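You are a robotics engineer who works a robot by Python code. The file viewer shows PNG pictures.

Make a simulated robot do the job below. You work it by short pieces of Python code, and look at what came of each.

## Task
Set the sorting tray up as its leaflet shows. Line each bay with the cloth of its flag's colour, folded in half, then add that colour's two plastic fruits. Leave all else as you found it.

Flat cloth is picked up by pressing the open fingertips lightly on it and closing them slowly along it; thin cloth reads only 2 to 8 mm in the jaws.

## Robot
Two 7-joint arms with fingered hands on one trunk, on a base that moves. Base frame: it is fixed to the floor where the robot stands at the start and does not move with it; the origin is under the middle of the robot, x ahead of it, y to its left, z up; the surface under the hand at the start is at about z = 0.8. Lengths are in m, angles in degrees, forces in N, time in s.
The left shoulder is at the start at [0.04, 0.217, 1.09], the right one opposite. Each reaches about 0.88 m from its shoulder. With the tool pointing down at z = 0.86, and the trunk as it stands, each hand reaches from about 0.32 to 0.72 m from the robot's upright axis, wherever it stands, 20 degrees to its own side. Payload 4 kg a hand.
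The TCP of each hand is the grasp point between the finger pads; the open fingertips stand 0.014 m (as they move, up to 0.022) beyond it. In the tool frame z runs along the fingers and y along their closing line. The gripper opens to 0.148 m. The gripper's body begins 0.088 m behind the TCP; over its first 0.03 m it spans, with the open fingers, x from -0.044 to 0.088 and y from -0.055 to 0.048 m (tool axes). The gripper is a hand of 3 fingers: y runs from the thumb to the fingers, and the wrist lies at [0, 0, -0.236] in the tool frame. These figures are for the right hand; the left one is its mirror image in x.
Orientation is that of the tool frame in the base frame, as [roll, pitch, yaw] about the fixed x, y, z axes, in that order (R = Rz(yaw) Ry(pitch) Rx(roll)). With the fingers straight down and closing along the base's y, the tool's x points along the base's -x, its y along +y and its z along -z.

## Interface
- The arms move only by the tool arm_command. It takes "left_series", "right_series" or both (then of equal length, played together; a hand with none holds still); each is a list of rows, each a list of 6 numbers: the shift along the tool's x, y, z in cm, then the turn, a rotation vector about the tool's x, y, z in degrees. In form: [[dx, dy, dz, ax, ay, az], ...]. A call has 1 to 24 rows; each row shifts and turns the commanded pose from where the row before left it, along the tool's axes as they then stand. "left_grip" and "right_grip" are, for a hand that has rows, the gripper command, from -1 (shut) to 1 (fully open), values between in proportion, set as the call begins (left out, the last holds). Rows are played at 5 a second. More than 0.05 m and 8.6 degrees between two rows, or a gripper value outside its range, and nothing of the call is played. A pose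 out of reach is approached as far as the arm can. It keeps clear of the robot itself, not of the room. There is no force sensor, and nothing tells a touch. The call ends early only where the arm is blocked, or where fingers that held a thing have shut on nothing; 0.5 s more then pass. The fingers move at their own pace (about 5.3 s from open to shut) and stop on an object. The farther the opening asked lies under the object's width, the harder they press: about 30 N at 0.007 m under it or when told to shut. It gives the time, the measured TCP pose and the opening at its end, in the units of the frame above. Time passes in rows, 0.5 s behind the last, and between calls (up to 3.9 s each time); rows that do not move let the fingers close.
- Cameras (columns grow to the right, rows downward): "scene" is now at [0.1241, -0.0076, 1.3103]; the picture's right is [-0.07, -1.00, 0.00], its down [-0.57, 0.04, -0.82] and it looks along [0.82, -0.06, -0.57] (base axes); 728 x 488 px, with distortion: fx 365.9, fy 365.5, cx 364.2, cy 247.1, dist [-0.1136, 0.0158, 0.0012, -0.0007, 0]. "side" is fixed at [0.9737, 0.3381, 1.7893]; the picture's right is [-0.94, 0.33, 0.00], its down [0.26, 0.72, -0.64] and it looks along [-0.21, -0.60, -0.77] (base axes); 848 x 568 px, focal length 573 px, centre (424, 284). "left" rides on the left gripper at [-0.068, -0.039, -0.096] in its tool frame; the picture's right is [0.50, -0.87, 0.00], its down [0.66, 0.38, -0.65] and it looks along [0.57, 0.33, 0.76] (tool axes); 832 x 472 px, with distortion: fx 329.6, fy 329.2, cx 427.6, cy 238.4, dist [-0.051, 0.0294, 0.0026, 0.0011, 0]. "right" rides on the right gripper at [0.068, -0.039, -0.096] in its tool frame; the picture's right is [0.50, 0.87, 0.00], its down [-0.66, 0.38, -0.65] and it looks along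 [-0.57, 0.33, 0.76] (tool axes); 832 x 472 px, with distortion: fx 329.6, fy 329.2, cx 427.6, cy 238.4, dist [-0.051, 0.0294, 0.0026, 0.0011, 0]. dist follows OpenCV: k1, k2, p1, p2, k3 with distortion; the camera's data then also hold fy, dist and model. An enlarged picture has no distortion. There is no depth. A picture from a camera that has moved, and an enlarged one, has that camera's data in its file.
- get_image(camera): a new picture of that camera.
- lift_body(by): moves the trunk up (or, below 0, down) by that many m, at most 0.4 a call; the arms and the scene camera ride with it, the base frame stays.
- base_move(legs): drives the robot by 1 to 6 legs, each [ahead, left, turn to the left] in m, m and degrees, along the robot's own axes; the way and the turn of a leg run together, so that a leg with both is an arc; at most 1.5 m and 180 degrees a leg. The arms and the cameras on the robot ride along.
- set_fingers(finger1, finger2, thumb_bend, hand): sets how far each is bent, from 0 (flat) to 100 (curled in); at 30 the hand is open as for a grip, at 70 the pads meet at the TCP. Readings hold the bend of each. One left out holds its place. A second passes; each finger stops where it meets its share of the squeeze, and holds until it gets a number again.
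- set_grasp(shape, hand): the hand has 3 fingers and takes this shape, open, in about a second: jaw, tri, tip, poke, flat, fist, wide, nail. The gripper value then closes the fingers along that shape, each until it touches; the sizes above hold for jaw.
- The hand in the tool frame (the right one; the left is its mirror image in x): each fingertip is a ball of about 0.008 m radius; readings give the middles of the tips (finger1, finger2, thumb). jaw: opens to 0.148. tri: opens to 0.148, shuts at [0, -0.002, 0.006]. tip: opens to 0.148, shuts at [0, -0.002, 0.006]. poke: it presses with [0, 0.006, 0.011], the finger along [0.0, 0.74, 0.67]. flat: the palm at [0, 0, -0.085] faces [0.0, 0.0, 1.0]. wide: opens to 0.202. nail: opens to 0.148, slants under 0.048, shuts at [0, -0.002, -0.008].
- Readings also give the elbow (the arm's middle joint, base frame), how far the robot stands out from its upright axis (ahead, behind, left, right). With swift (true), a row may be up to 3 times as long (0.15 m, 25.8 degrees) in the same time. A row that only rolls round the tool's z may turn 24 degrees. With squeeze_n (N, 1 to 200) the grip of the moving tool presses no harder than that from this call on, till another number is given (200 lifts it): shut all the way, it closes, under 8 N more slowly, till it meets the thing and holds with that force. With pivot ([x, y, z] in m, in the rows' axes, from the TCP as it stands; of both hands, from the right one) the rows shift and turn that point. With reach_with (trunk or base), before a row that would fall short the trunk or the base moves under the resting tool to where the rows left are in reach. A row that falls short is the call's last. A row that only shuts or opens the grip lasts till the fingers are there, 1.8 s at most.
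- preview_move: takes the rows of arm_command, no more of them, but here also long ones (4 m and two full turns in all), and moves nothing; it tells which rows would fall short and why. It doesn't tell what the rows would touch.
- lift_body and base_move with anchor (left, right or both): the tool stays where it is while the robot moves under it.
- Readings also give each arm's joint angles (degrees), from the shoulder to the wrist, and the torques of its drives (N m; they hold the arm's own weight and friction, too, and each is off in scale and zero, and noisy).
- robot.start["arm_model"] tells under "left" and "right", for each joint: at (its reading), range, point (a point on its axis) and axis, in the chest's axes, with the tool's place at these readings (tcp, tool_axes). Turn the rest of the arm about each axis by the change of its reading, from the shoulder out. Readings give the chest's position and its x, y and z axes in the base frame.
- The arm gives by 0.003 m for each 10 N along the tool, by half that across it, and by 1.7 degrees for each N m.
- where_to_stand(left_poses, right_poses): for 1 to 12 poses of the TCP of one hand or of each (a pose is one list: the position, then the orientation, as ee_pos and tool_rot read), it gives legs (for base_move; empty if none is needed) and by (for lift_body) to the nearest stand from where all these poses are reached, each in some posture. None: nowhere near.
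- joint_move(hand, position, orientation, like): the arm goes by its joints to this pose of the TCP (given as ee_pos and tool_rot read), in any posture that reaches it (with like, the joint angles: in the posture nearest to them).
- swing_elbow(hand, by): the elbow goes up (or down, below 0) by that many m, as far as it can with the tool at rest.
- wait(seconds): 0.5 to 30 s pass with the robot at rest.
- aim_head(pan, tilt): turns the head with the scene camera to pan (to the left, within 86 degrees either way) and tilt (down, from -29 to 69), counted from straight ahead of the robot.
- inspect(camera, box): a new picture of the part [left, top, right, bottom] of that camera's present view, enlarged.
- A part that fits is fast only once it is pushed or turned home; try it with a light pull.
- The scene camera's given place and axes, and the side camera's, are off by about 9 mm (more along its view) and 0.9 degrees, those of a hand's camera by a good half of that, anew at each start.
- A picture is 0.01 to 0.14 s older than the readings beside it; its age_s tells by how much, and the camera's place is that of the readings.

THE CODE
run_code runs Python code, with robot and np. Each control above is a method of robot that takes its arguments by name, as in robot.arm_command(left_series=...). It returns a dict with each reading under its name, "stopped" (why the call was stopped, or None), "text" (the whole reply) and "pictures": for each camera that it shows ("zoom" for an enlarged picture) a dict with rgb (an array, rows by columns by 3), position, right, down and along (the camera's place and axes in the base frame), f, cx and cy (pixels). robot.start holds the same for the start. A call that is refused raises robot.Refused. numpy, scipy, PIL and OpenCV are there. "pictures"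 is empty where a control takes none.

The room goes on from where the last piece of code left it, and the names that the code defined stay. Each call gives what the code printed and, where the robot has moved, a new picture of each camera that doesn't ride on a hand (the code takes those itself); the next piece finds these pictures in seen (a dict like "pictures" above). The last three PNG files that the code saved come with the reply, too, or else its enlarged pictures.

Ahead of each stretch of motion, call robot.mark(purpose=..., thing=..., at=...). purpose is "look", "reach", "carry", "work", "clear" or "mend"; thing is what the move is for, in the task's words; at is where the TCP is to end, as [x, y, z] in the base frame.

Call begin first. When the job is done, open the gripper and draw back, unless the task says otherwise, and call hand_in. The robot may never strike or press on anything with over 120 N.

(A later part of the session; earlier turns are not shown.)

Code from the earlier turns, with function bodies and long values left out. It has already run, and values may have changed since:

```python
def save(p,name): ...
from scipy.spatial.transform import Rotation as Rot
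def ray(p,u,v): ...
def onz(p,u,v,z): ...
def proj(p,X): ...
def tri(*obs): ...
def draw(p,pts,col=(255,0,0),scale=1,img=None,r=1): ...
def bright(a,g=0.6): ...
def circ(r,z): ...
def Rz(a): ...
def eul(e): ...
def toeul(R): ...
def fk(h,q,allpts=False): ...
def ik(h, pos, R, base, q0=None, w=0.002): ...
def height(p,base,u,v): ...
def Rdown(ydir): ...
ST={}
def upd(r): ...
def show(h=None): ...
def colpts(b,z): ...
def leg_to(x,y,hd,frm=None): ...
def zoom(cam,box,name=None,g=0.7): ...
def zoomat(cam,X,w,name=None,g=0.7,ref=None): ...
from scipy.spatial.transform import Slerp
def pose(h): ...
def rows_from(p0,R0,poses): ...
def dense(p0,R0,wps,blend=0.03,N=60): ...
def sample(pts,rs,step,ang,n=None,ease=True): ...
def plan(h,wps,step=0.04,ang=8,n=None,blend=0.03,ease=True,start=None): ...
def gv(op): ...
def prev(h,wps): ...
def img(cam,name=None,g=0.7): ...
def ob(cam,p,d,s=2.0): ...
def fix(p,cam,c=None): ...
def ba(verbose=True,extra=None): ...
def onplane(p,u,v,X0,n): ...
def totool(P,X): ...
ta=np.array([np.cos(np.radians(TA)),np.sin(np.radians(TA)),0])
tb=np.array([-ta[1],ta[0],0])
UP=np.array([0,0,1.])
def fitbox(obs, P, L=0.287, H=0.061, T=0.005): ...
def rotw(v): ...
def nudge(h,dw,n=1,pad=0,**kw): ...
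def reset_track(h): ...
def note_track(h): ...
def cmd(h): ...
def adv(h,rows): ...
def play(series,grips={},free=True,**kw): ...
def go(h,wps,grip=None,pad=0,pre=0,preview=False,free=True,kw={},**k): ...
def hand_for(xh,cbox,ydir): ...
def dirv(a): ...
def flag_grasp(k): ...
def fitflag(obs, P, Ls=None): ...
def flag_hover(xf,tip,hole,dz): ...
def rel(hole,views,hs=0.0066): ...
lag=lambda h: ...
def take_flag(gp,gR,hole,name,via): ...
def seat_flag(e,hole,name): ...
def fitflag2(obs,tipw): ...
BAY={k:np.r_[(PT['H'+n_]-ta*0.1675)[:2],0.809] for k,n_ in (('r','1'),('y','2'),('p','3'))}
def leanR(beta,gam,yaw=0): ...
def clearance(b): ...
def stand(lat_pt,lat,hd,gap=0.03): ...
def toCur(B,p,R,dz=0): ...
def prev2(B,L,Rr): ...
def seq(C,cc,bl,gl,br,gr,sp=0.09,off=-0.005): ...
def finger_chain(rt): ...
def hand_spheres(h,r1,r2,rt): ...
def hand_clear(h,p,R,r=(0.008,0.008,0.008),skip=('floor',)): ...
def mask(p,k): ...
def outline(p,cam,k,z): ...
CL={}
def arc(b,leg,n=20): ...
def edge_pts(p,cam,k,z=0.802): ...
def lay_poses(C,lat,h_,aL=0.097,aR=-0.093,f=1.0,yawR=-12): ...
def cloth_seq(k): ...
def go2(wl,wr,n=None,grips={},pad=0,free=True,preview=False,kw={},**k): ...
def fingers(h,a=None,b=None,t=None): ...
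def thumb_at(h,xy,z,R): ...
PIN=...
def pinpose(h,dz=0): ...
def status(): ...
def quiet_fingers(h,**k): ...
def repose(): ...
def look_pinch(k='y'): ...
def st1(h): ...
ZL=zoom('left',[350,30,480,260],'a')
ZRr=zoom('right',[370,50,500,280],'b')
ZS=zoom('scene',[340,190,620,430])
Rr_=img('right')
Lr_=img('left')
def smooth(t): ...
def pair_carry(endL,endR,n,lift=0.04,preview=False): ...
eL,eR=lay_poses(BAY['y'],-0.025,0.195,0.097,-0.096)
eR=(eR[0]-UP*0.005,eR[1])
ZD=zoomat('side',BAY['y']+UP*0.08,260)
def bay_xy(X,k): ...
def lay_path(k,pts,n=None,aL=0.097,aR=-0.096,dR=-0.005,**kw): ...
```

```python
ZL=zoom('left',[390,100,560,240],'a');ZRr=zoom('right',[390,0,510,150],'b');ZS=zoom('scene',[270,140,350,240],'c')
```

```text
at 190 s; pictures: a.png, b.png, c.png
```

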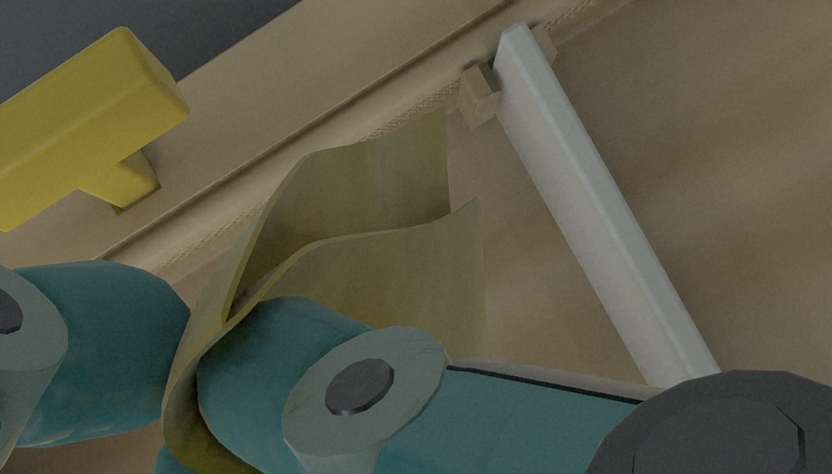

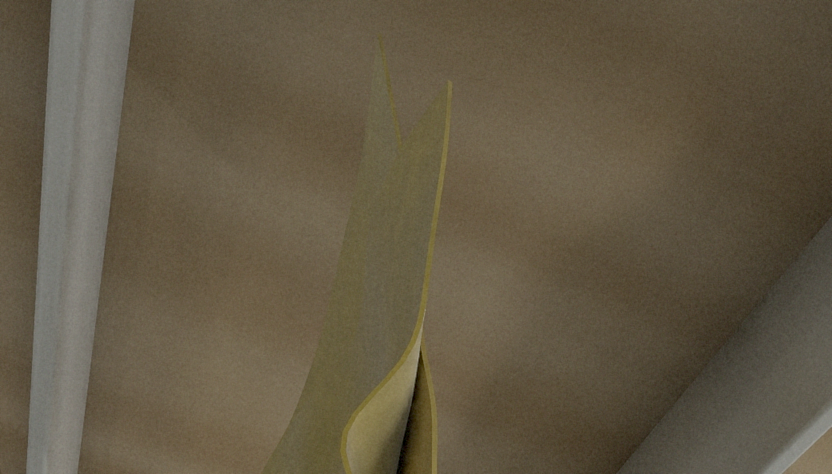

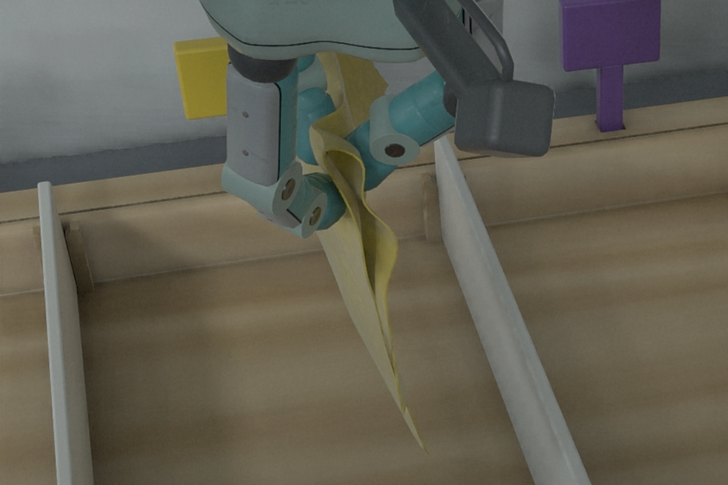

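```python
for nm,o in {'far bottom':((fix(ZL,'left'),445,108),(fix(ZD,'side'),200,268)),'near bottom':((fix(ZRr,'right'),451,80),(fix(ZD,'side'),578,218)),'near bottom(head)':((fix(ZRr,'right'),451,80),(fix(ZS,'scene'),428,455)),'near top':((fix(ZRr,'right'),380,33),(fix(ZD,'side'),598,185))}.items():
    X,e_=tri(*o);print(nm,bay_xy(X,'y'),e_)
```

```text
far bottom [ 0.132 -0.071  0.091] [0.0012, 0.0012]
near bottom [-0.111 -0.027  0.08 ] [0.0027, 0.0027]
near bottom(head) [-0.118 -0.033  0.081] [0.0074, 0.0074]
near top [-0.125 -0.039  0.097] [0.0018, 0.0018]
at 190 s; pictures: none, as the robot has not moved
```

```python
def lay2(k,PL,PR,n=None,aL=0.097,aR=-0.095,run=True,**kw):
    WL=[lay_poses(BAY[k],l,h_,aL,aR)[0] for l,h_ in PL];WR=[lay_poses(BAY[k],l,h_,aL,aR)[1] for l,h_ in PR]
    for a,b in zip(WL,WR): print(hand_clear('left',*a,(0.012,)*3),hand_clear('right',*b,(0.012,)*3))
    # waypoint-synchronous rows
    A=[];B_=[];pa,pb=cmd('left'),cmd('right');step=kw.get('step',0.012)
    for a,b in zip(WL,WR):
        m=max(1,int(np.ceil(max(np.linalg.norm(a[0]-pa[0]),np.linalg.norm(b[0]-pb[0]))/step)))
        for t in np.arange(1,m+1)/m:
            A.append((pa[0]+(a[0]-pa[0])*t,Slerp([0,1],Rot.from_matrix([pa[1],a[1]]))(t).as_matrix()));B_.append((pb[0]+(b[0]-pb[0])*t,Slerp([0,1],Rot.from_matrix([pb[1],b[1]]))(t).as_matrix()))
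        pa,pb=a,b
    S={'left':rows_from(*cmd('left'),A),'right':rows_from(*cmd('right'),B_)}
    t=robot.preview_move(left_series=S['left'][:24],right_series=S['right'][:24])['text']
    if 'every row is in reach' not in t or not run: print(t);return
    play(S)
robot.mark(purpose='carry',thing='lay the folded yellow cloth in the middle bay',at=[float(x) for x in lay_poses(BAY['y'],0.035,0.04)[0][0]])
lay2('y',[(-0.029,0.135),(-0.027,0.106),(-0.014,0.092)],[(-0.060,0.138),(-0.063,0.112),(-0.047,0.098)],step=0.014)
img('left','a');img('right','b');zoom('scene',[225,140,385,290],'c');
```

```text
('flag1', 50, 115) ('d2', 66, 121)
('flag1', 39, 86) ('d2', 40, 95)
('flag1', 36, 72) ('d2', 35, 81)
left rows 10 at [ 0.9859 -0.4827  0.9008] meas-cmd mm [ 0.2  0.4 -0.2] deg [-0.25 -0.11 -0.07] open 0.0014
right rows 10 at [ 0.7965 -0.5268  0.9075] meas-cmd mm [0.6 0.3 0.5] deg [-0.16 -0.01 -0.26] open 0.0013
at 192 s; pictures: scene, side, a.png, b.png, c.png
```

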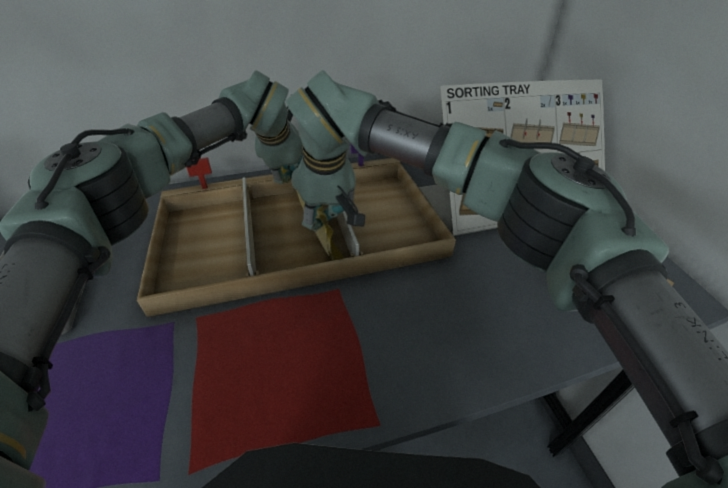

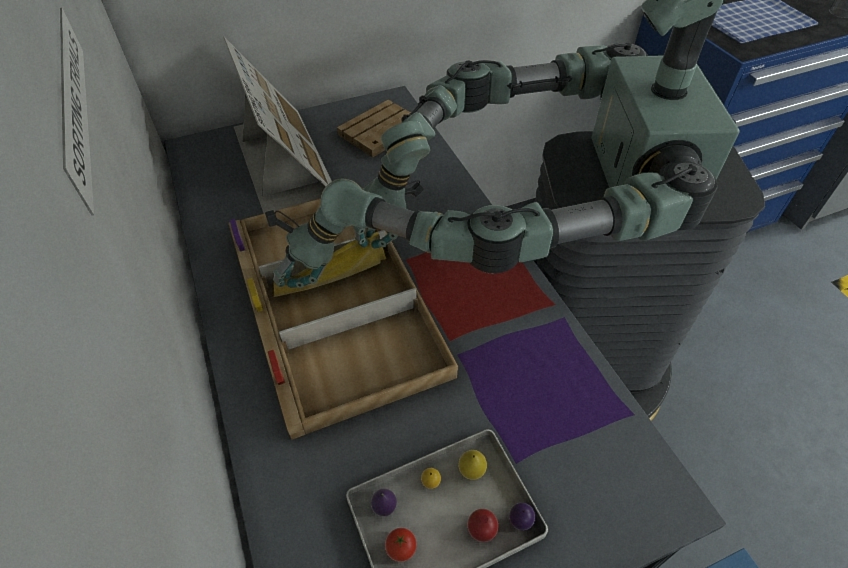

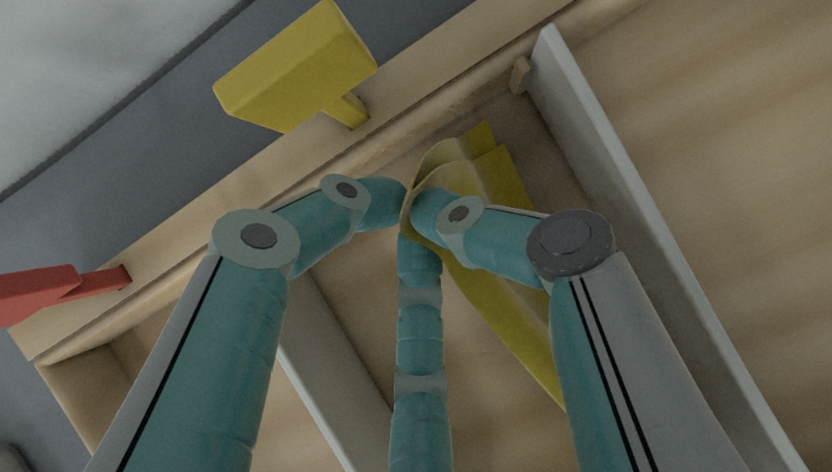

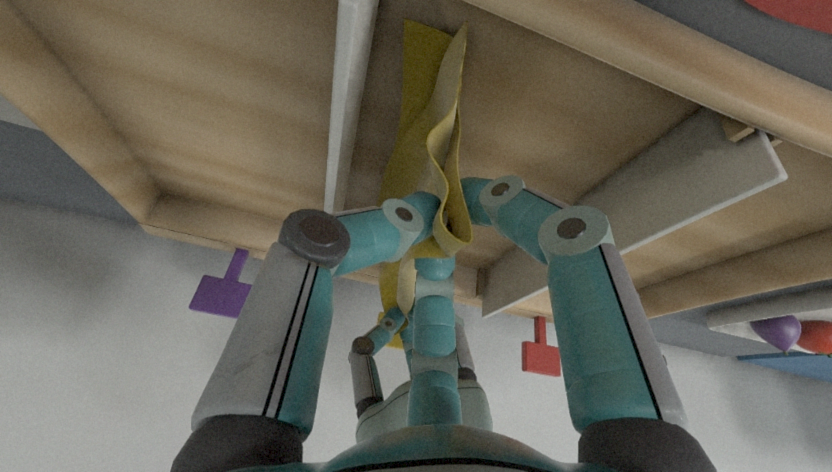

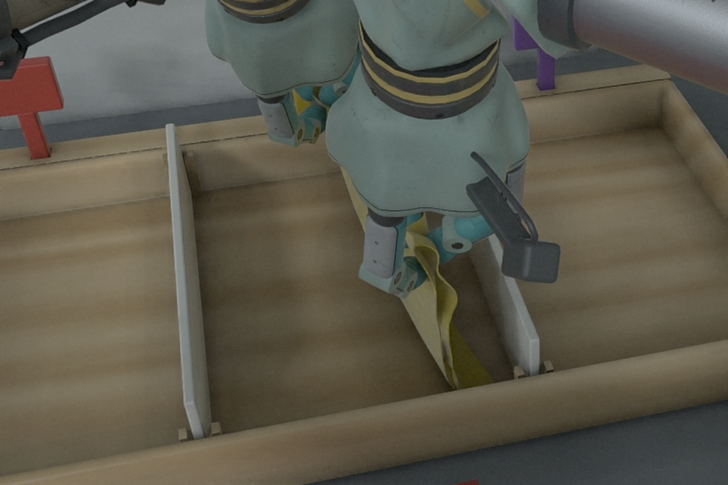

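```python
Lr_=img('left');Rr_=img('right')
print(bay_xy(onz(fix(Lr_,'left'),486,121,0.811),'y'),bay_xy(onz(fix(Lr_,'left'),502,145,0.812),'y'),bay_xy(onz(fix(Rr_,'right'),405,18,0.811),'y'))
lay2('y',[(0.008,0.072),(0.026,0.052),(0.036,0.036)],[(-0.014,0.078),(0.014,0.058),(0.030,0.043)],step=0.011)
img('left','a');img('right','b');zoom('scene',[225,140,385,290],'c');
```

```text
[ 0.133 -0.062  0.002] [ 0.115 -0.063  0.003] [-0.112 -0.076  0.002]
('flag1', 36, 52) ('near', 37, 61)
('d1', 24, 32) ('near', 22, 41)
('d1', 13, 16) ('near', 12, 26)
left rows 10 at [ 0.9827 -0.4324  0.8449] meas-cmd mm [-0.1  0.8 -0.1] deg [-0.25 -0.11 -0.07] open 0.0014
right rows 10 at [ 0.7916 -0.4503  0.8526] meas-cmd mm [ 0.1 -0.1  0.6] deg [-0.16 -0.01 -0.26] open 0.0013
at 195 s; pictures: scene, side, a.png, b.png, c.png
```

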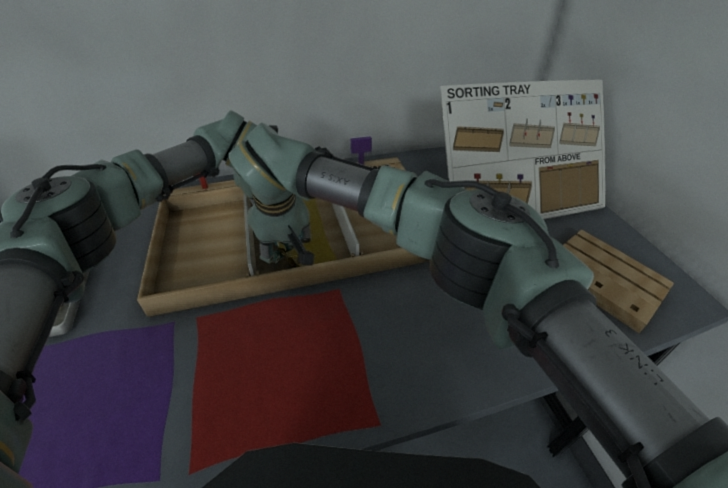

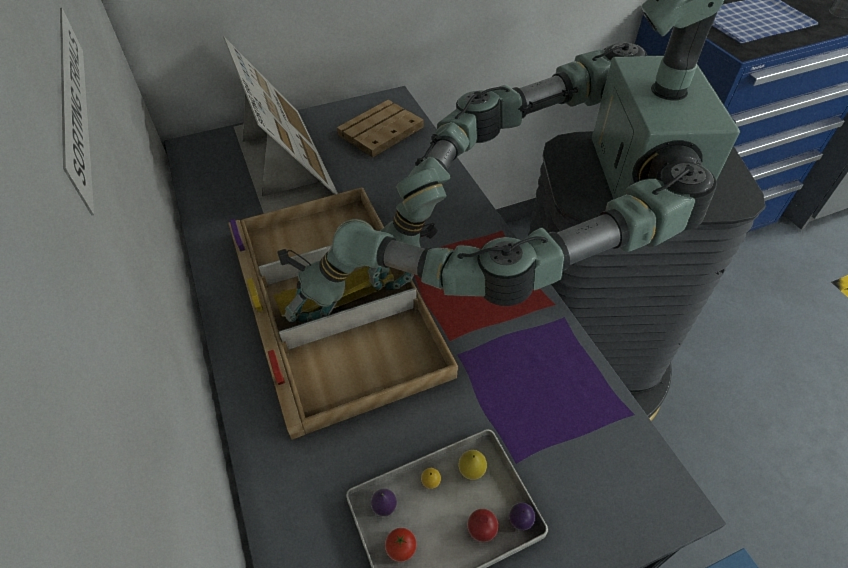

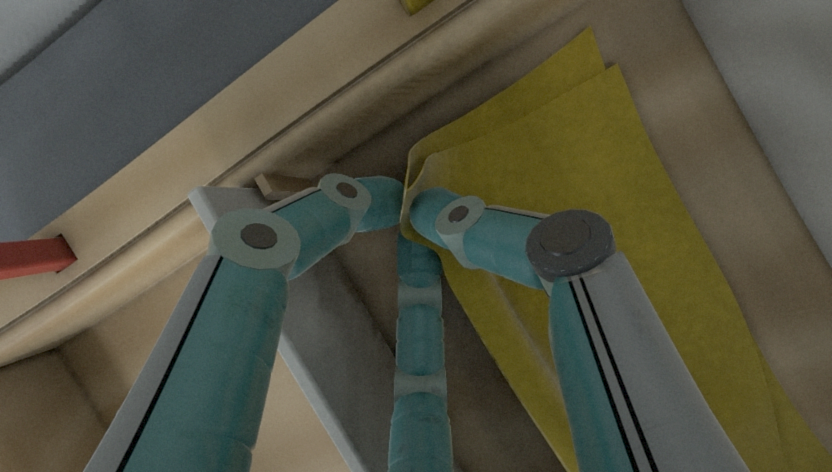

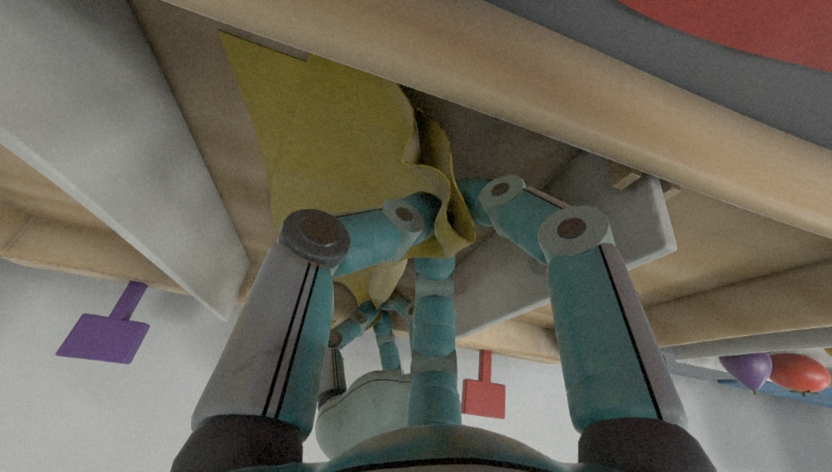

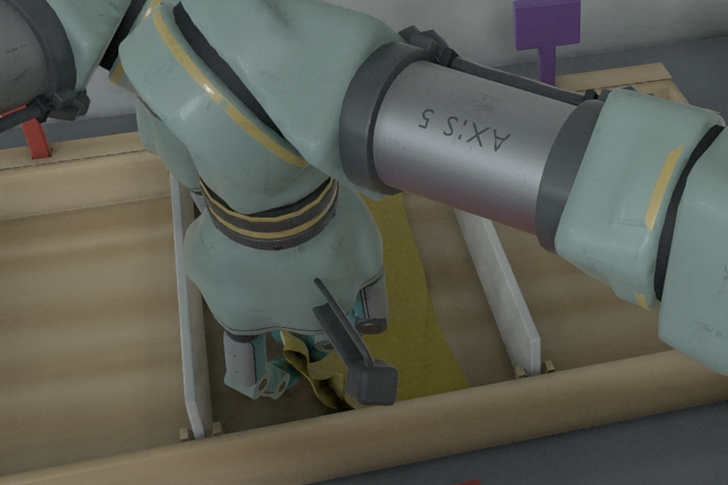

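```python
a,b=lay_poses(BAY['y'],0.038,0.031,0.095,-0.092)[0],lay_poses(BAY['y'],0.036,0.039,0.095,-0.091)[1]
print(hand_clear('left',*a,(0.022,0.022,0.014)),hand_clear('right',*b,(0.02,0.02,0.014)))
go2([a],[b],n=1)
robot.mark(purpose='clear',thing='yellow cloth',at=[0.97,-0.43,0.95])
quiet_fingers('left',finger1=62,finger2=62,thumb_bend=67);quiet_fingers('right',finger1=64,finger2=62,thumb_bend=67)
img('left','a');img('right','b');
```

```text
('d1', 8, 6) ('near', 7, 20)
left rows 1 at [ 0.981  -0.4307  0.84  ] meas-cmd mm [ 0.3  0.6 -0. ] deg [-0.25 -0.11  0.03] open 0.0013
right rows 1 at [ 0.7949 -0.444   0.8486] meas-cmd mm [-0.2  0.   0.6] deg [-0.16 -0.01 -0.16] open 0.0013
at 198 s; pictures: scene, side, a.png, b.png
```

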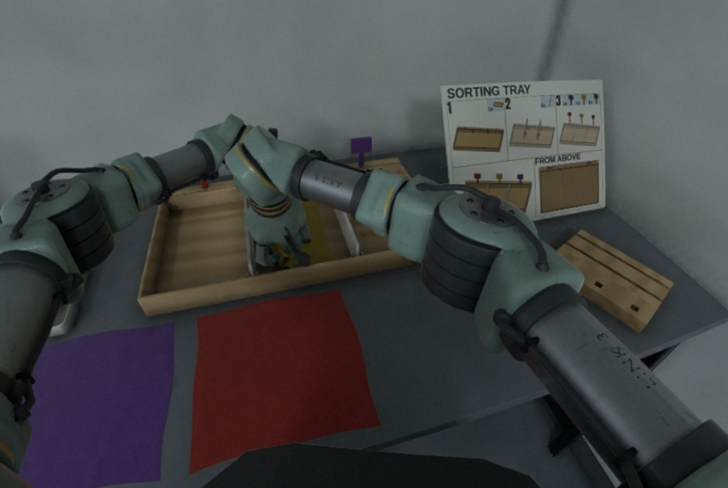

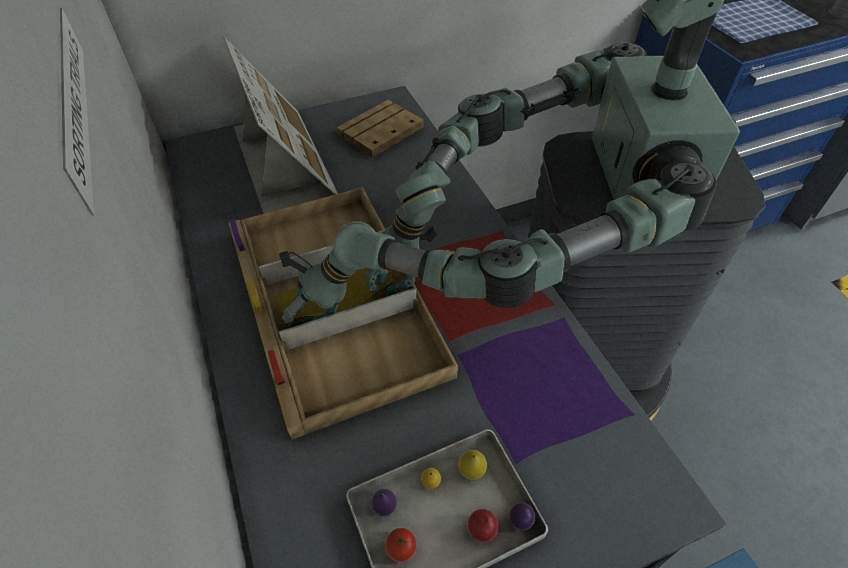

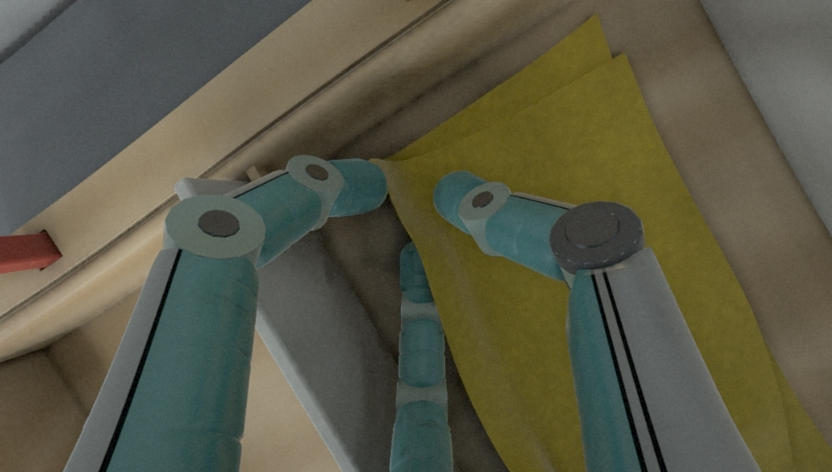

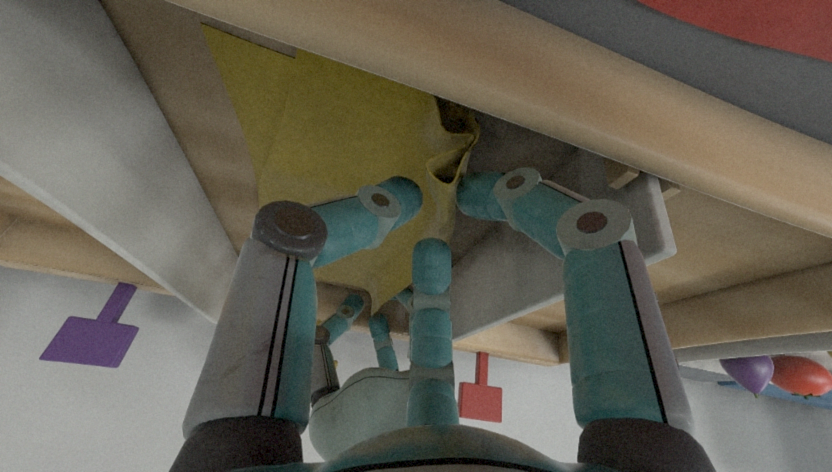

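```python
(a0,Ra),(b0,Rb)=cmd('left'),cmd('right')
go2([(a0+UP*0.02+tb*0.006,Ra),(a0+UP*0.075+tb*0.01-ta*0.02,Ra)],[(b0+UP*0.02+tb*0.004,Rb),(b0+UP*0.07+tb*0.004-ta*0.015,Rb)],step=0.014,blend=0.006)
img('left','a');img('right','b');zoomat('side',BAY['y'],200,'c');
```

```text
left rows 7 at [ 0.9605 -0.4224  0.9147] meas-cmd mm [ 0.3 -0.  -0.3] deg [-0.14 -0.09 -0.02] open 0.0173
right rows 7 at [ 0.7795 -0.441   0.9185] meas-cmd mm [-0.4 -0.1  0.4] deg [-0.16 -0.01 -0.26] open 0.0138
at 201 s; pictures: scene, side, a.png, b.png, c.png
```

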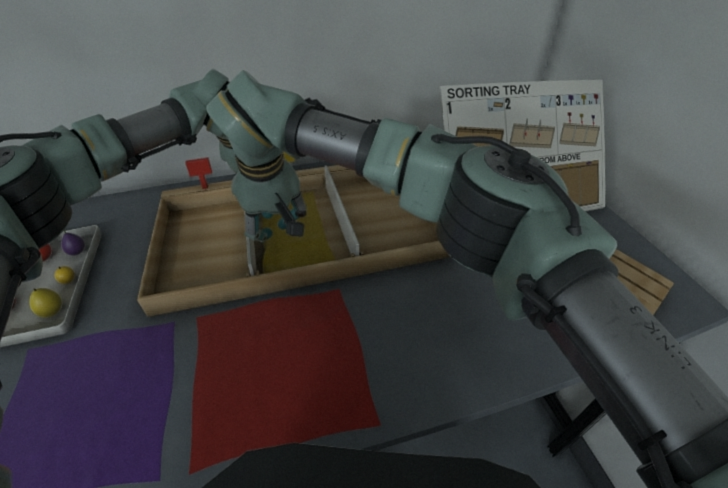

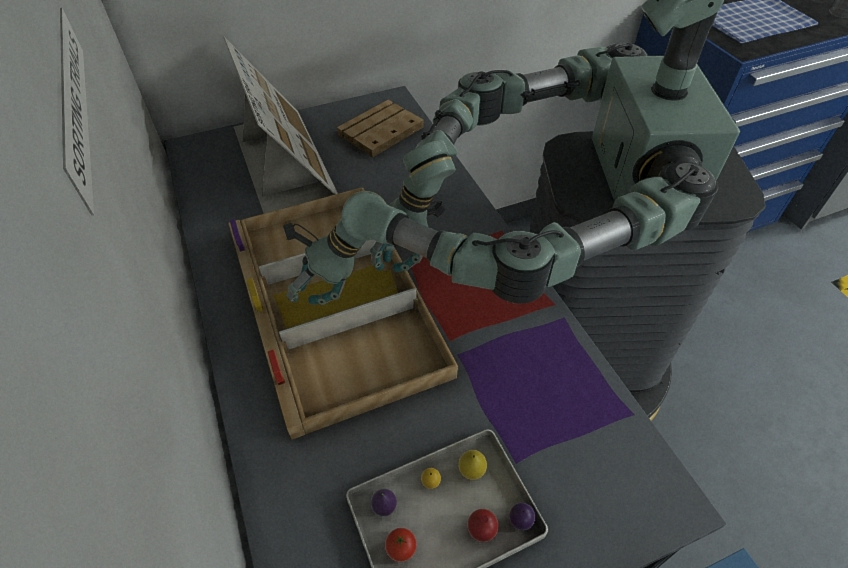

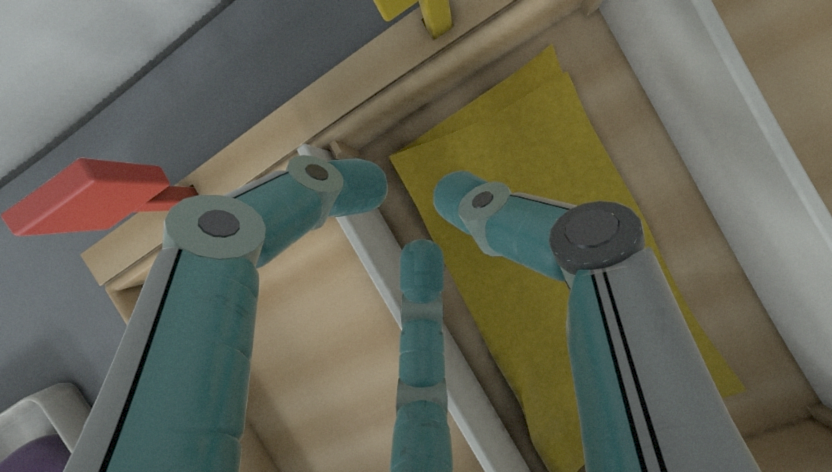

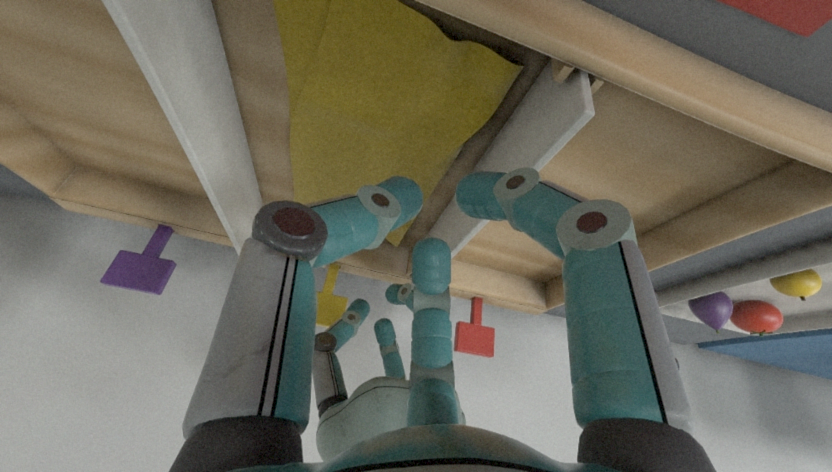

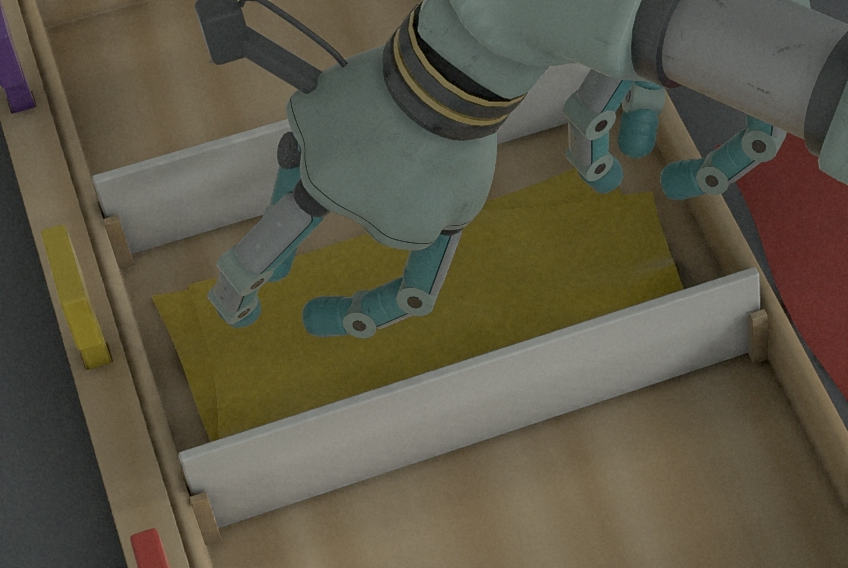

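```python
import inspect as _insp
p=img('scene','s.png'); p2=img('side','d.png')
```

```text
at 201 s; pictures: s.png.png, d.png.png
```

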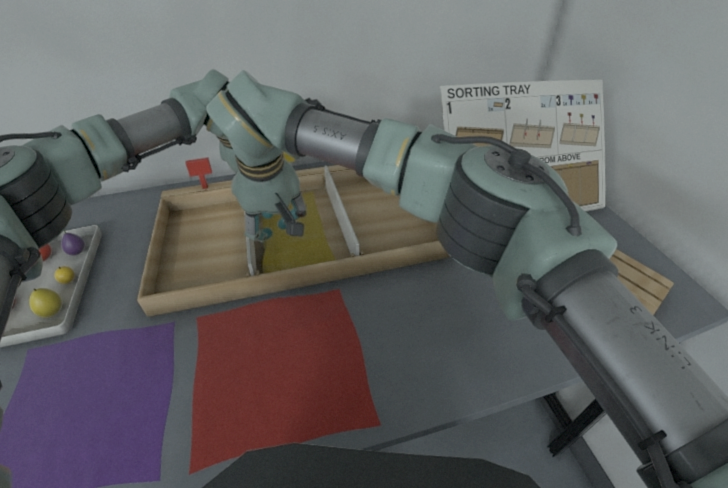

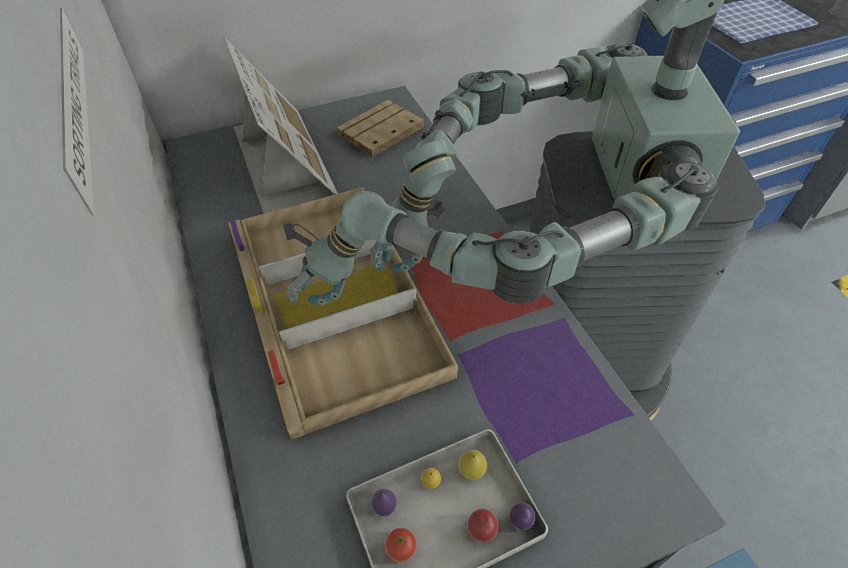

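```python
pr=zoom('scene',[130,270,440,478],'a')
pp=zoom('scene',[0,290,290,485],'b')
ps=zoom('side',[380,220,680,470],'c')
def desc(O,k):
    c,ang=CL[k];u=dirv(ang);v=dirv(ang+90);X=np.c_[(O-c)@u,(O-c)@v]
    for nm,(sa,sb) in {'far-left':(1,1),'far-right':(1,-1),'near-left':(-1,1),'near-right':(-1,-1)}.items():
        i=np.argmax(X@[sa,sb]);print(nm,X[i].round(4),O[i].round(4))
    for b in (-0.1,-0.05,0,0.05,0.1):
        m=np.abs(X[:,1]-b)<0.006
        if m.any(): print('lat',b,'u range',X[m,0].min().round(4),X[m,0].max().round(4))
    for a in (-0.1,-0.05,0,0.05,0.1):
        m=np.abs(X[:,0]-a)<0.006
        if m.any(): print('u',a,'lat range',X[m,1].min().round(4),X[m,1].max().round(4))
print('red head');desc(edge_pts(pr,'scene','r'),'r')
print('purple head');desc(edge_pts(pp,'scene','p'),'p')
print('purple side');desc(edge_pts(ps,'side','p'),'p')
```

```text
red head
far-left [0.1189 0.1269] [ 0.6999 -0.2882  0.802 ]
far-right [ 0.1207 -0.1203] [ 0.7143 -0.535   0.802 ]
near-left [-0.1328  0.1267] [ 0.4486 -0.3012  0.802 ]
near-right [-0.1301 -0.1219] [ 0.4638 -0.5494  0.802 ]
lat -0.1 u range -0.1291 0.1204
lat -0.05 u range -0.1245 0.1239
lat 0 u range -0.1228 0.1286
lat 0.05 u range -0.1198 0.125
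lat 0.1 u range -0.1289 0.1204
u -0.1 lat range -0.1213 0.1256
u -0.05 lat range -0.1246 0.126
u 0 lat range -0.1285 0.1251
u 0.05 lat range -0.1266 0.1221
u 0.1 lat range -0.1221 0.1257
purple head
far-left [0.1198 0.1274] [ 0.6824 -0.0025  0.802 ]
far-right [ 0.1201 -0.1207] [ 0.696  -0.2502  0.802 ]
near-left [-0.1019  0.0756] [ 0.4638 -0.0661  0.802 ]
near-right [-0.1297 -0.1209] [ 0.4467 -0.2638  0.802 ]
lat -0.1 u range -0.1281 0.1205
lat -0.05 u range -0.1232 0.1237
lat 0 u range -0.1246 0.1283
lat 0.05 u range -0.1107 0.1255
lat 0.1 u range -0.0729 0.1211
u -0.1 lat range -0.1203 0.0778
u -0.05 lat range -0.1237 0.1177
u 0 lat range -0.1279 0.126
u 0.05 lat range -0.1262 0.1231
u 0.1 lat range -0.1218 0.126
purple side
far-left [0.1201 0.1256] [ 0.6828 -0.0042  0.802 ]
far-right [ 0.1217 -0.1199] [ 0.6976 -0.2493  0.802 ]
near-left [-0.1301  0.1272] [ 0.4329 -0.016   0.802 ]
near-right [-0.1277 -0.1198] [ 0.4486 -0.2625  0.802 ]
lat -0.1 u range -0.1272 0.121
lat -0.05 u range -0.1223 0.1242
lat 0 u range -0.1239 0.1288
lat 0.05 u range -0.1225 0.1253
lat 0.1 u range -0.1268 0.1213
u -0.1 lat range -0.1195 0.1256
u -0.05 lat range -0.1227 0.1258
u 0 lat range -0.1281 0.1252
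u 0.05 lat range -0.1259 0.1217
u 0.1 lat range -0.122 0.1251
at 201 s; pictures: a.png, b.png, c.png
```

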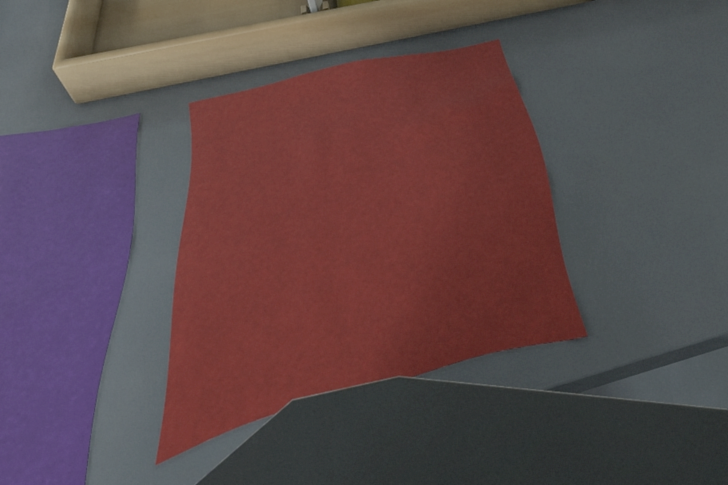

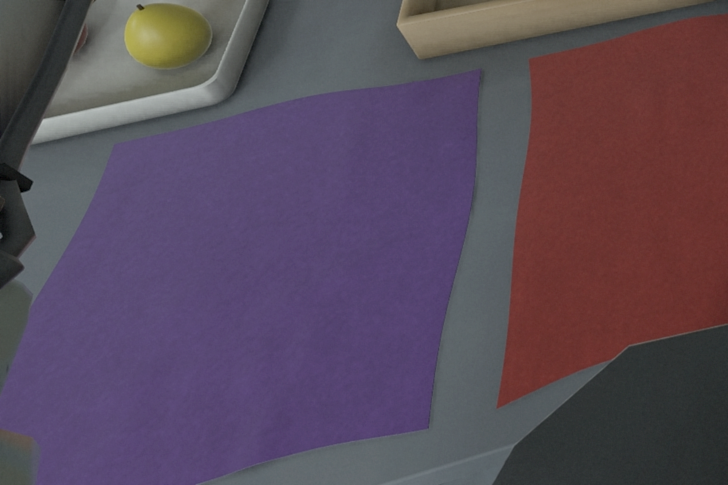

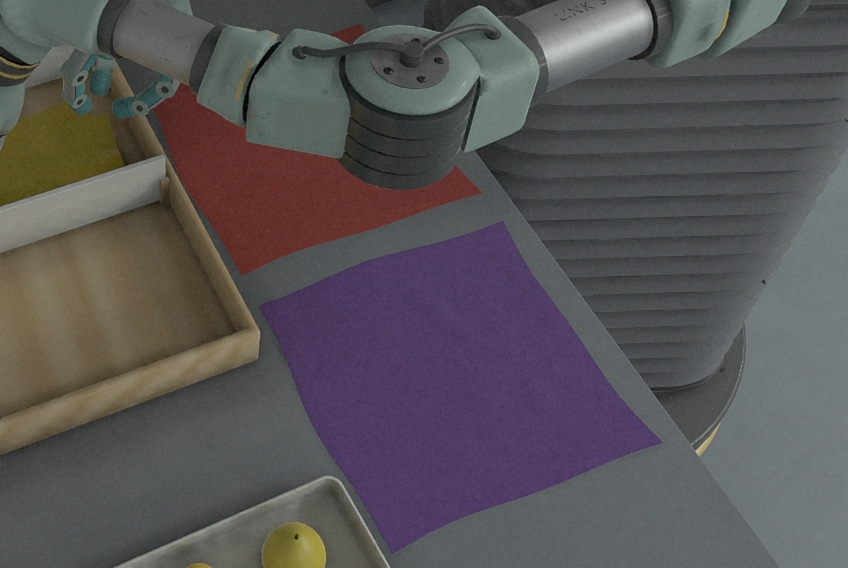

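```python
def pair_path(s0,s1,n,zf):
    ((a0,Ra0),(b0,Rb0)),((a1,Ra1),(b1,Rb1))=s0,s1
    c0,c1=(a0+b0)/2,(a1+b1)/2;d0,d1=a0-b0,a1-b1
    an0,an1=np.arctan2(d0[1],d0[0]),np.arctan2(d1[1],d1[0]);l0,l1=np.linalg.norm(d0[:2]),np.linalg.norm(d1[:2])
    rel=lambda R,an: Rz(-np.degrees(an))@R
    sa=Slerp([0,1],Rot.from_matrix([rel(Ra0,an0),rel(Ra1,an1)]));sb=Slerp([0,1],Rot.from_matrix([rel(Rb0,an0),rel(Rb1,an1)]))
    A=[];B_=[]
    for i in range(1,n+1):
        t=i/n;s,z=zf(t,c0[2],c1[2]);c=c0+(c1-c0)*s;c[2]=z
        an=an0+(an1-an0)*s;l=l0+(l1-l0)*s;d=np.array([np.cos(an)*l,np.sin(an)*l,d0[2]+(d1[2]-d0[2])*s])
        A.append((c+d/2,Rz(np.degrees(an))@sa(s).as_matrix()));B_.append((c-d/2,Rz(np.degrees(an))@sb(s).as_matrix()))
    return A,B_
def zf_down(t,z0,z1):
    tt=min(1,t/0.87);s=0.5*tt+0.5*smooth(tt)
    z=z0+0.012*np.sin(np.pi*min(1,t/0.7))+(z1-z0)*smooth(np.clip((t-0.6)/0.4,0,1));return s,z
def set_pin(k,um,vm,thumb=42):
    cc,ang=CL[k];ang=float(ang);u=dirv(ang);v=dirv(ang+90);rt=0.082-0.00185*(thumb-30)
    g=cc+u*(um-(rt-0.006)/2)+v*vm
    PIN['left']={'p':g+v*0.095+UP*0.8122,'tilt':0.7,'yd':180+ang};PIN['right']={'p':g-v*0.095+UP*0.8122,'tilt':0.7,'yd':180+ang}
set_pin('r',-0.003,0.002);print(PIN)
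A,B_=pair_path((cmd('left'),cmd('right')),(pinpose('left',0.016),pinpose('right',0.016)),22,zf_down)
for a,b in zip(A,B_): print(a[0].round(3),b[0].round(3),hand_clear('left',*a,(0.012,0.012,0.06)),hand_clear('right',*b,(0.012,0.012,0.06)))
S={'left':rows_from(*cmd('left'),A),'right':rows_from(*cmd('right'),B_)}
print('max step',max(np.linalg.norm(r[:3]) for s in S.values() for r in s),max(np.linalg.norm(r[3:]) for s in S.values() for r in s))
print(robot.preview_move(left_series=S['left'],right_series=S['right'])['text'])
print(ST['left_bend'],ST['right_bend'])
```

```text
{'left': {'p': array([ 0.5528, -0.3257,  0.8122]), 'tilt': 0.7, 'yd': 182.91696000099182}, 'right': {'p': array([ 0.5625, -0.5154,  0.8122]), 'tilt': 0.7, 'yd': 182.91696000099182}}
[ 0.95  -0.418  0.917] [ 0.771 -0.445  0.921] ('d1', 35, 89) ('d1', 52, 94)
[ 0.938 -0.412  0.92 ] [ 0.76  -0.449  0.923] ('d1', 36, 91) ('d1', 58, 96)
[ 0.923 -0.406  0.922] [ 0.747 -0.455  0.925] ('d1', 37, 94) ('near', 61, 99)
[ 0.906 -0.399  0.924] [ 0.734 -0.461  0.927] ('d1', 37, 96) ('near', 63, 101)
[ 0.886 -0.391  0.926] [ 0.72  -0.467  0.928] ('d1', 38, 98) ('d2', 63, 102)
[ 0.864 -0.383  0.927] [ 0.705 -0.474  0.929] ('d1', 39, 99) ('d2', 63, 104)
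[ 0.841 -0.375  0.927] [ 0.69  -0.481  0.93 ] ('d1', 41, 100) ('d2', 65, 107)
[ 0.816 -0.367  0.928] [ 0.675 -0.487  0.93 ] ('d1', 43, 101) ('d2', 68, 109)
[ 0.79  -0.36   0.927] [ 0.661 -0.493  0.929] ('d1', 46, 101) ('d2', 72, 112)
[ 0.763 -0.353  0.926] [ 0.648 -0.499  0.928] ('d1', 48, 100) ('d2', 76, 114)
[ 0.735 -0.346  0.925] [ 0.635 -0.504  0.927] ('d1', 46, 100) ('near', 82, 117)
[ 0.707 -0.341  0.924] [ 0.622 -0.508  0.925] ('d1', 46, 103) ('near', 86, 120)
[ 0.68  -0.336  0.922] [ 0.611 -0.511  0.923] ('d1', 49, 101) ('near', 90, 123)
[ 0.654 -0.333  0.918] [ 0.601 -0.513  0.918] ('d1', 56, 98) ('near', 94, 124)
[ 0.629 -0.33   0.908] [ 0.591 -0.515  0.908] ('near', 59, 95) ('near', 94, 122)
[ 0.607 -0.328  0.895] [ 0.582 -0.516  0.896] ('near', 65, 95) ('near', 94, 119)
[ 0.586 -0.327  0.881] [ 0.575 -0.516  0.881] ('near', 74, 98) ('near', 94, 116)
[ 0.569 -0.326  0.866] [ 0.568 -0.516  0.866] ('near', 83, 104) ('near', 93, 114)
[ 0.555 -0.326  0.852] [ 0.563 -0.515  0.852] ('near', 92, 110) ('near', 94, 112)
[ 0.553 -0.326  0.84 ] [ 0.562 -0.515  0.84 ] ('near', 92, 106) ('near', 93, 107)
[ 0.553 -0.326  0.831] [ 0.562 -0.515  0.831] ('near', 91, 103) ('near', 93, 104)
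[ 0.553 -0.326  0.828] [ 0.562 -0.515  0.828] ('near', 91, 102) ('near', 93, 103)
max step 2.832587687435378 6.729388563224621
every row is in reach
left fingertips at the last pose, as now bent (base frame): [[0.54, -0.306, 0.822], [0.542, -0.346, 0.822], [0.567, -0.325, 0.822]]
right fingertips at the last pose, as now bent (base frame): [[0.553, -0.532, 0.824], [0.55, -0.496, 0.823], [0.576, -0.515, 0.823]]
[62.0, 62.0, 67.0] [64.0, 62.0, 67.0]
at 201 s; pictures: scene, side
```

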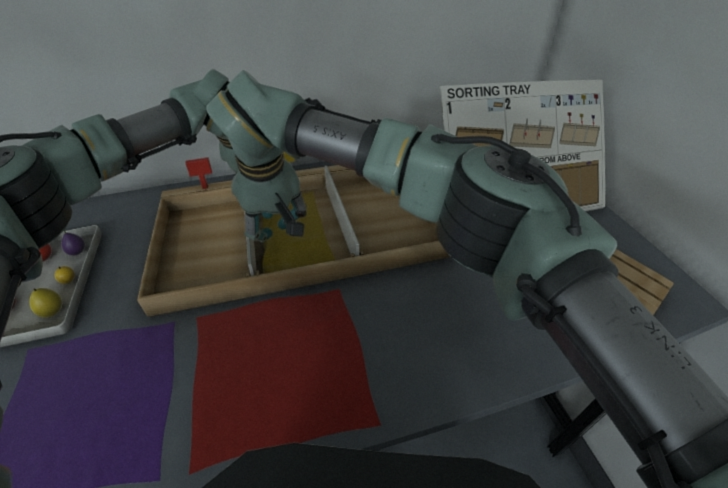

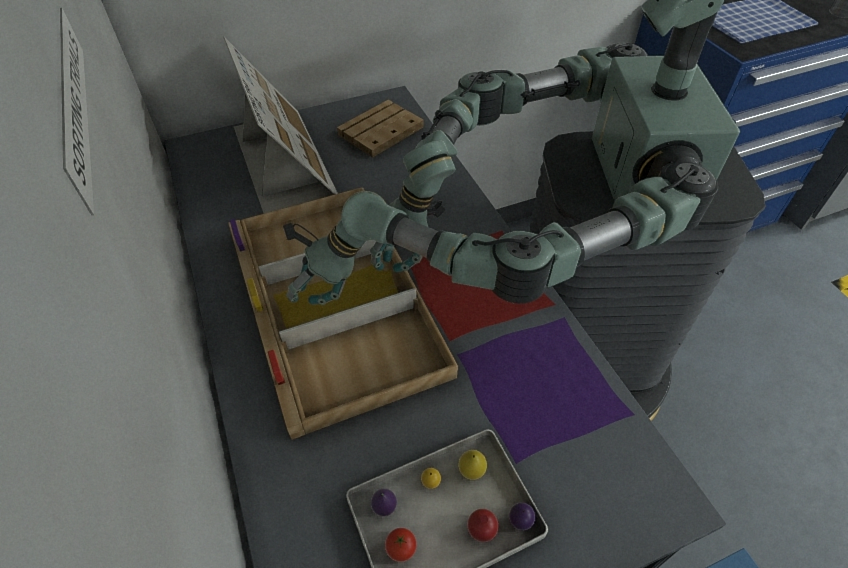

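```python
robot.mark(purpose='reach',thing='red cloth',at=[float(x) for x in PIN['left']['p']])
fingers('left',68,68,42);fingers('right',68,68,42)
play(S)
show(); status()
print(ST['left_fingertips'],ST['right_fingertips'])
```

```text
left t 201.5 [68.0, 68.0, 45.0] [[-0.01, 0.0064, 0.0056], [0.0108, 0.0061, 0.0063], [-0.0002, -0.0565, 0.0064]] 0.049
right t 202.5 [68.0, 68.0, 43.0] [[0.0101, 0.0058, 0.0058], [-0.0108, 0.0061, 0.0062], [-0.0002, -0.0591, 0.0066]] 0.0514
left rows 22 at [ 0.5523 -0.3257  0.8289] meas-cmd mm [-0.5 -0.   0.7] deg [0.09 0.11 0.08] open 0.0514
right rows 22 at [ 0.5624 -0.516   0.8289] meas-cmd mm [-0.1 -0.6  0.7] deg [-0.1  -0.   -0.12] open 0.0512
t 208.1
robot x, y, heading [0.1602, -0.4576, -17.7]
chest position [0.1655, -0.4577, 1.0906]
left_ee_pos [0.5523, -0.3257, 0.8289]
left_tool_rot [179.2, 0.1, -87.0]
left_opening 0.0514
left_joint angles [76.4, 58.1, -79.0, 138.8, -133.7, 116.7, 61.4]
left_elbow [0.557, -0.048, 1.046]
right_ee_pos [0.5624, -0.516, 0.8289]
right_tool_rot [179.3, -0.1, -87.2]
right_opening 0.0512
right_joint angles [92.5, 3.8, -97.4, 101.8, -119.1, 99.3, 46.8]
right_elbow [0.484, -0.782, 1.103]
left z 0.8289 lag [-0.4  0.   0.4] tilt cmd 0.7 is 0.8 tips z [0.0056, 0.0063, 0.0059] thumb r -0.0594 tq [0.03, 0.0]
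right z 0.8289 lag [-0.1 -0.5  0.6] tilt cmd 0.7 is 0.7 tips z [0.0058, 0.0062, 0.0066] thumb r -0.0591 tq [-0.02, -0.02]
[[-0.01, 0.0064, 0.0056], [0.0108, 0.0061, 0.0063], [-0.0005, -0.0594, 0.0059]] [[0.0101, 0.0058, 0.0058], [-0.0108, 0.0061, 0.0062], [-0.0002, -0.0591, 0.0066]]
at 208 s; pictures: scene, side
```

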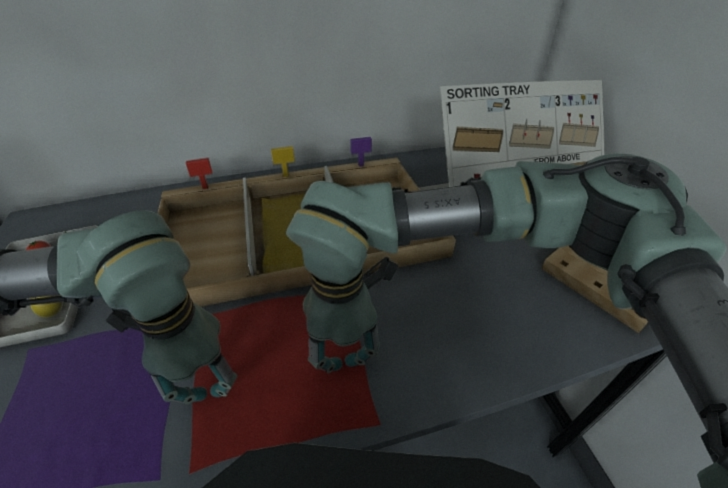

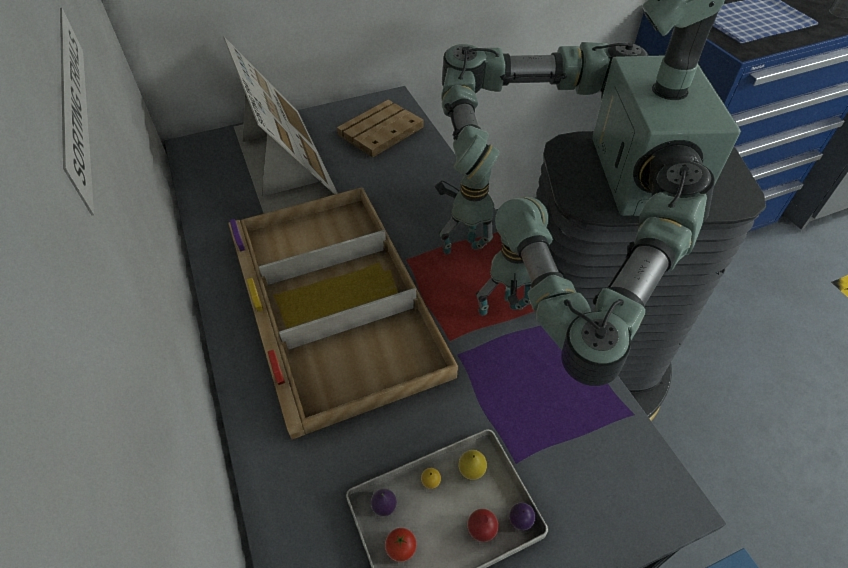

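```python
pz=zoomat('side',BAY['y'],220,'c')
O=edge_pts(pz,'side','y',0.812);X=np.array([bay_xy(o,'y') for o in O]);print('yellow extent',X.min(0),X.max(0))
go2([pinpose('left')],[pinpose('right')],n=4,free=False)
status()
zoom('left',[320,80,620,300],'a');zoom('right',[260,80,560,300],'b');
```

```text
yellow extent [-0.157 -0.115  0.003] [0.146 0.045 0.003]
left rows 4 at [ 0.552  -0.3255  0.8153] meas-cmd mm [-0.8  0.2  3.1] deg [0.1  0.01 0.08] open 0.051
right rows 4 at [ 0.5619 -0.5154  0.815 ] meas-cmd mm [-0.6  0.   2.8] deg [ 0.   -0.   -0.12] open 0.051
left z 0.8153 lag [-0.8  0.2  3.1] tilt cmd 0.7 is 0.7 tips z [0.0062, 0.0057, 0.0059] thumb r -0.0594 tq [-0.16, -0.25]
right z 0.8150 lag [-0.6  0.   2.8] tilt cmd 0.7 is 0.7 tips z [0.0058, 0.0062, 0.0066] thumb r -0.0591 tq [-0.15, -0.08]
at 209 s; pictures: scene, side, c.png, a.png, b.png
```

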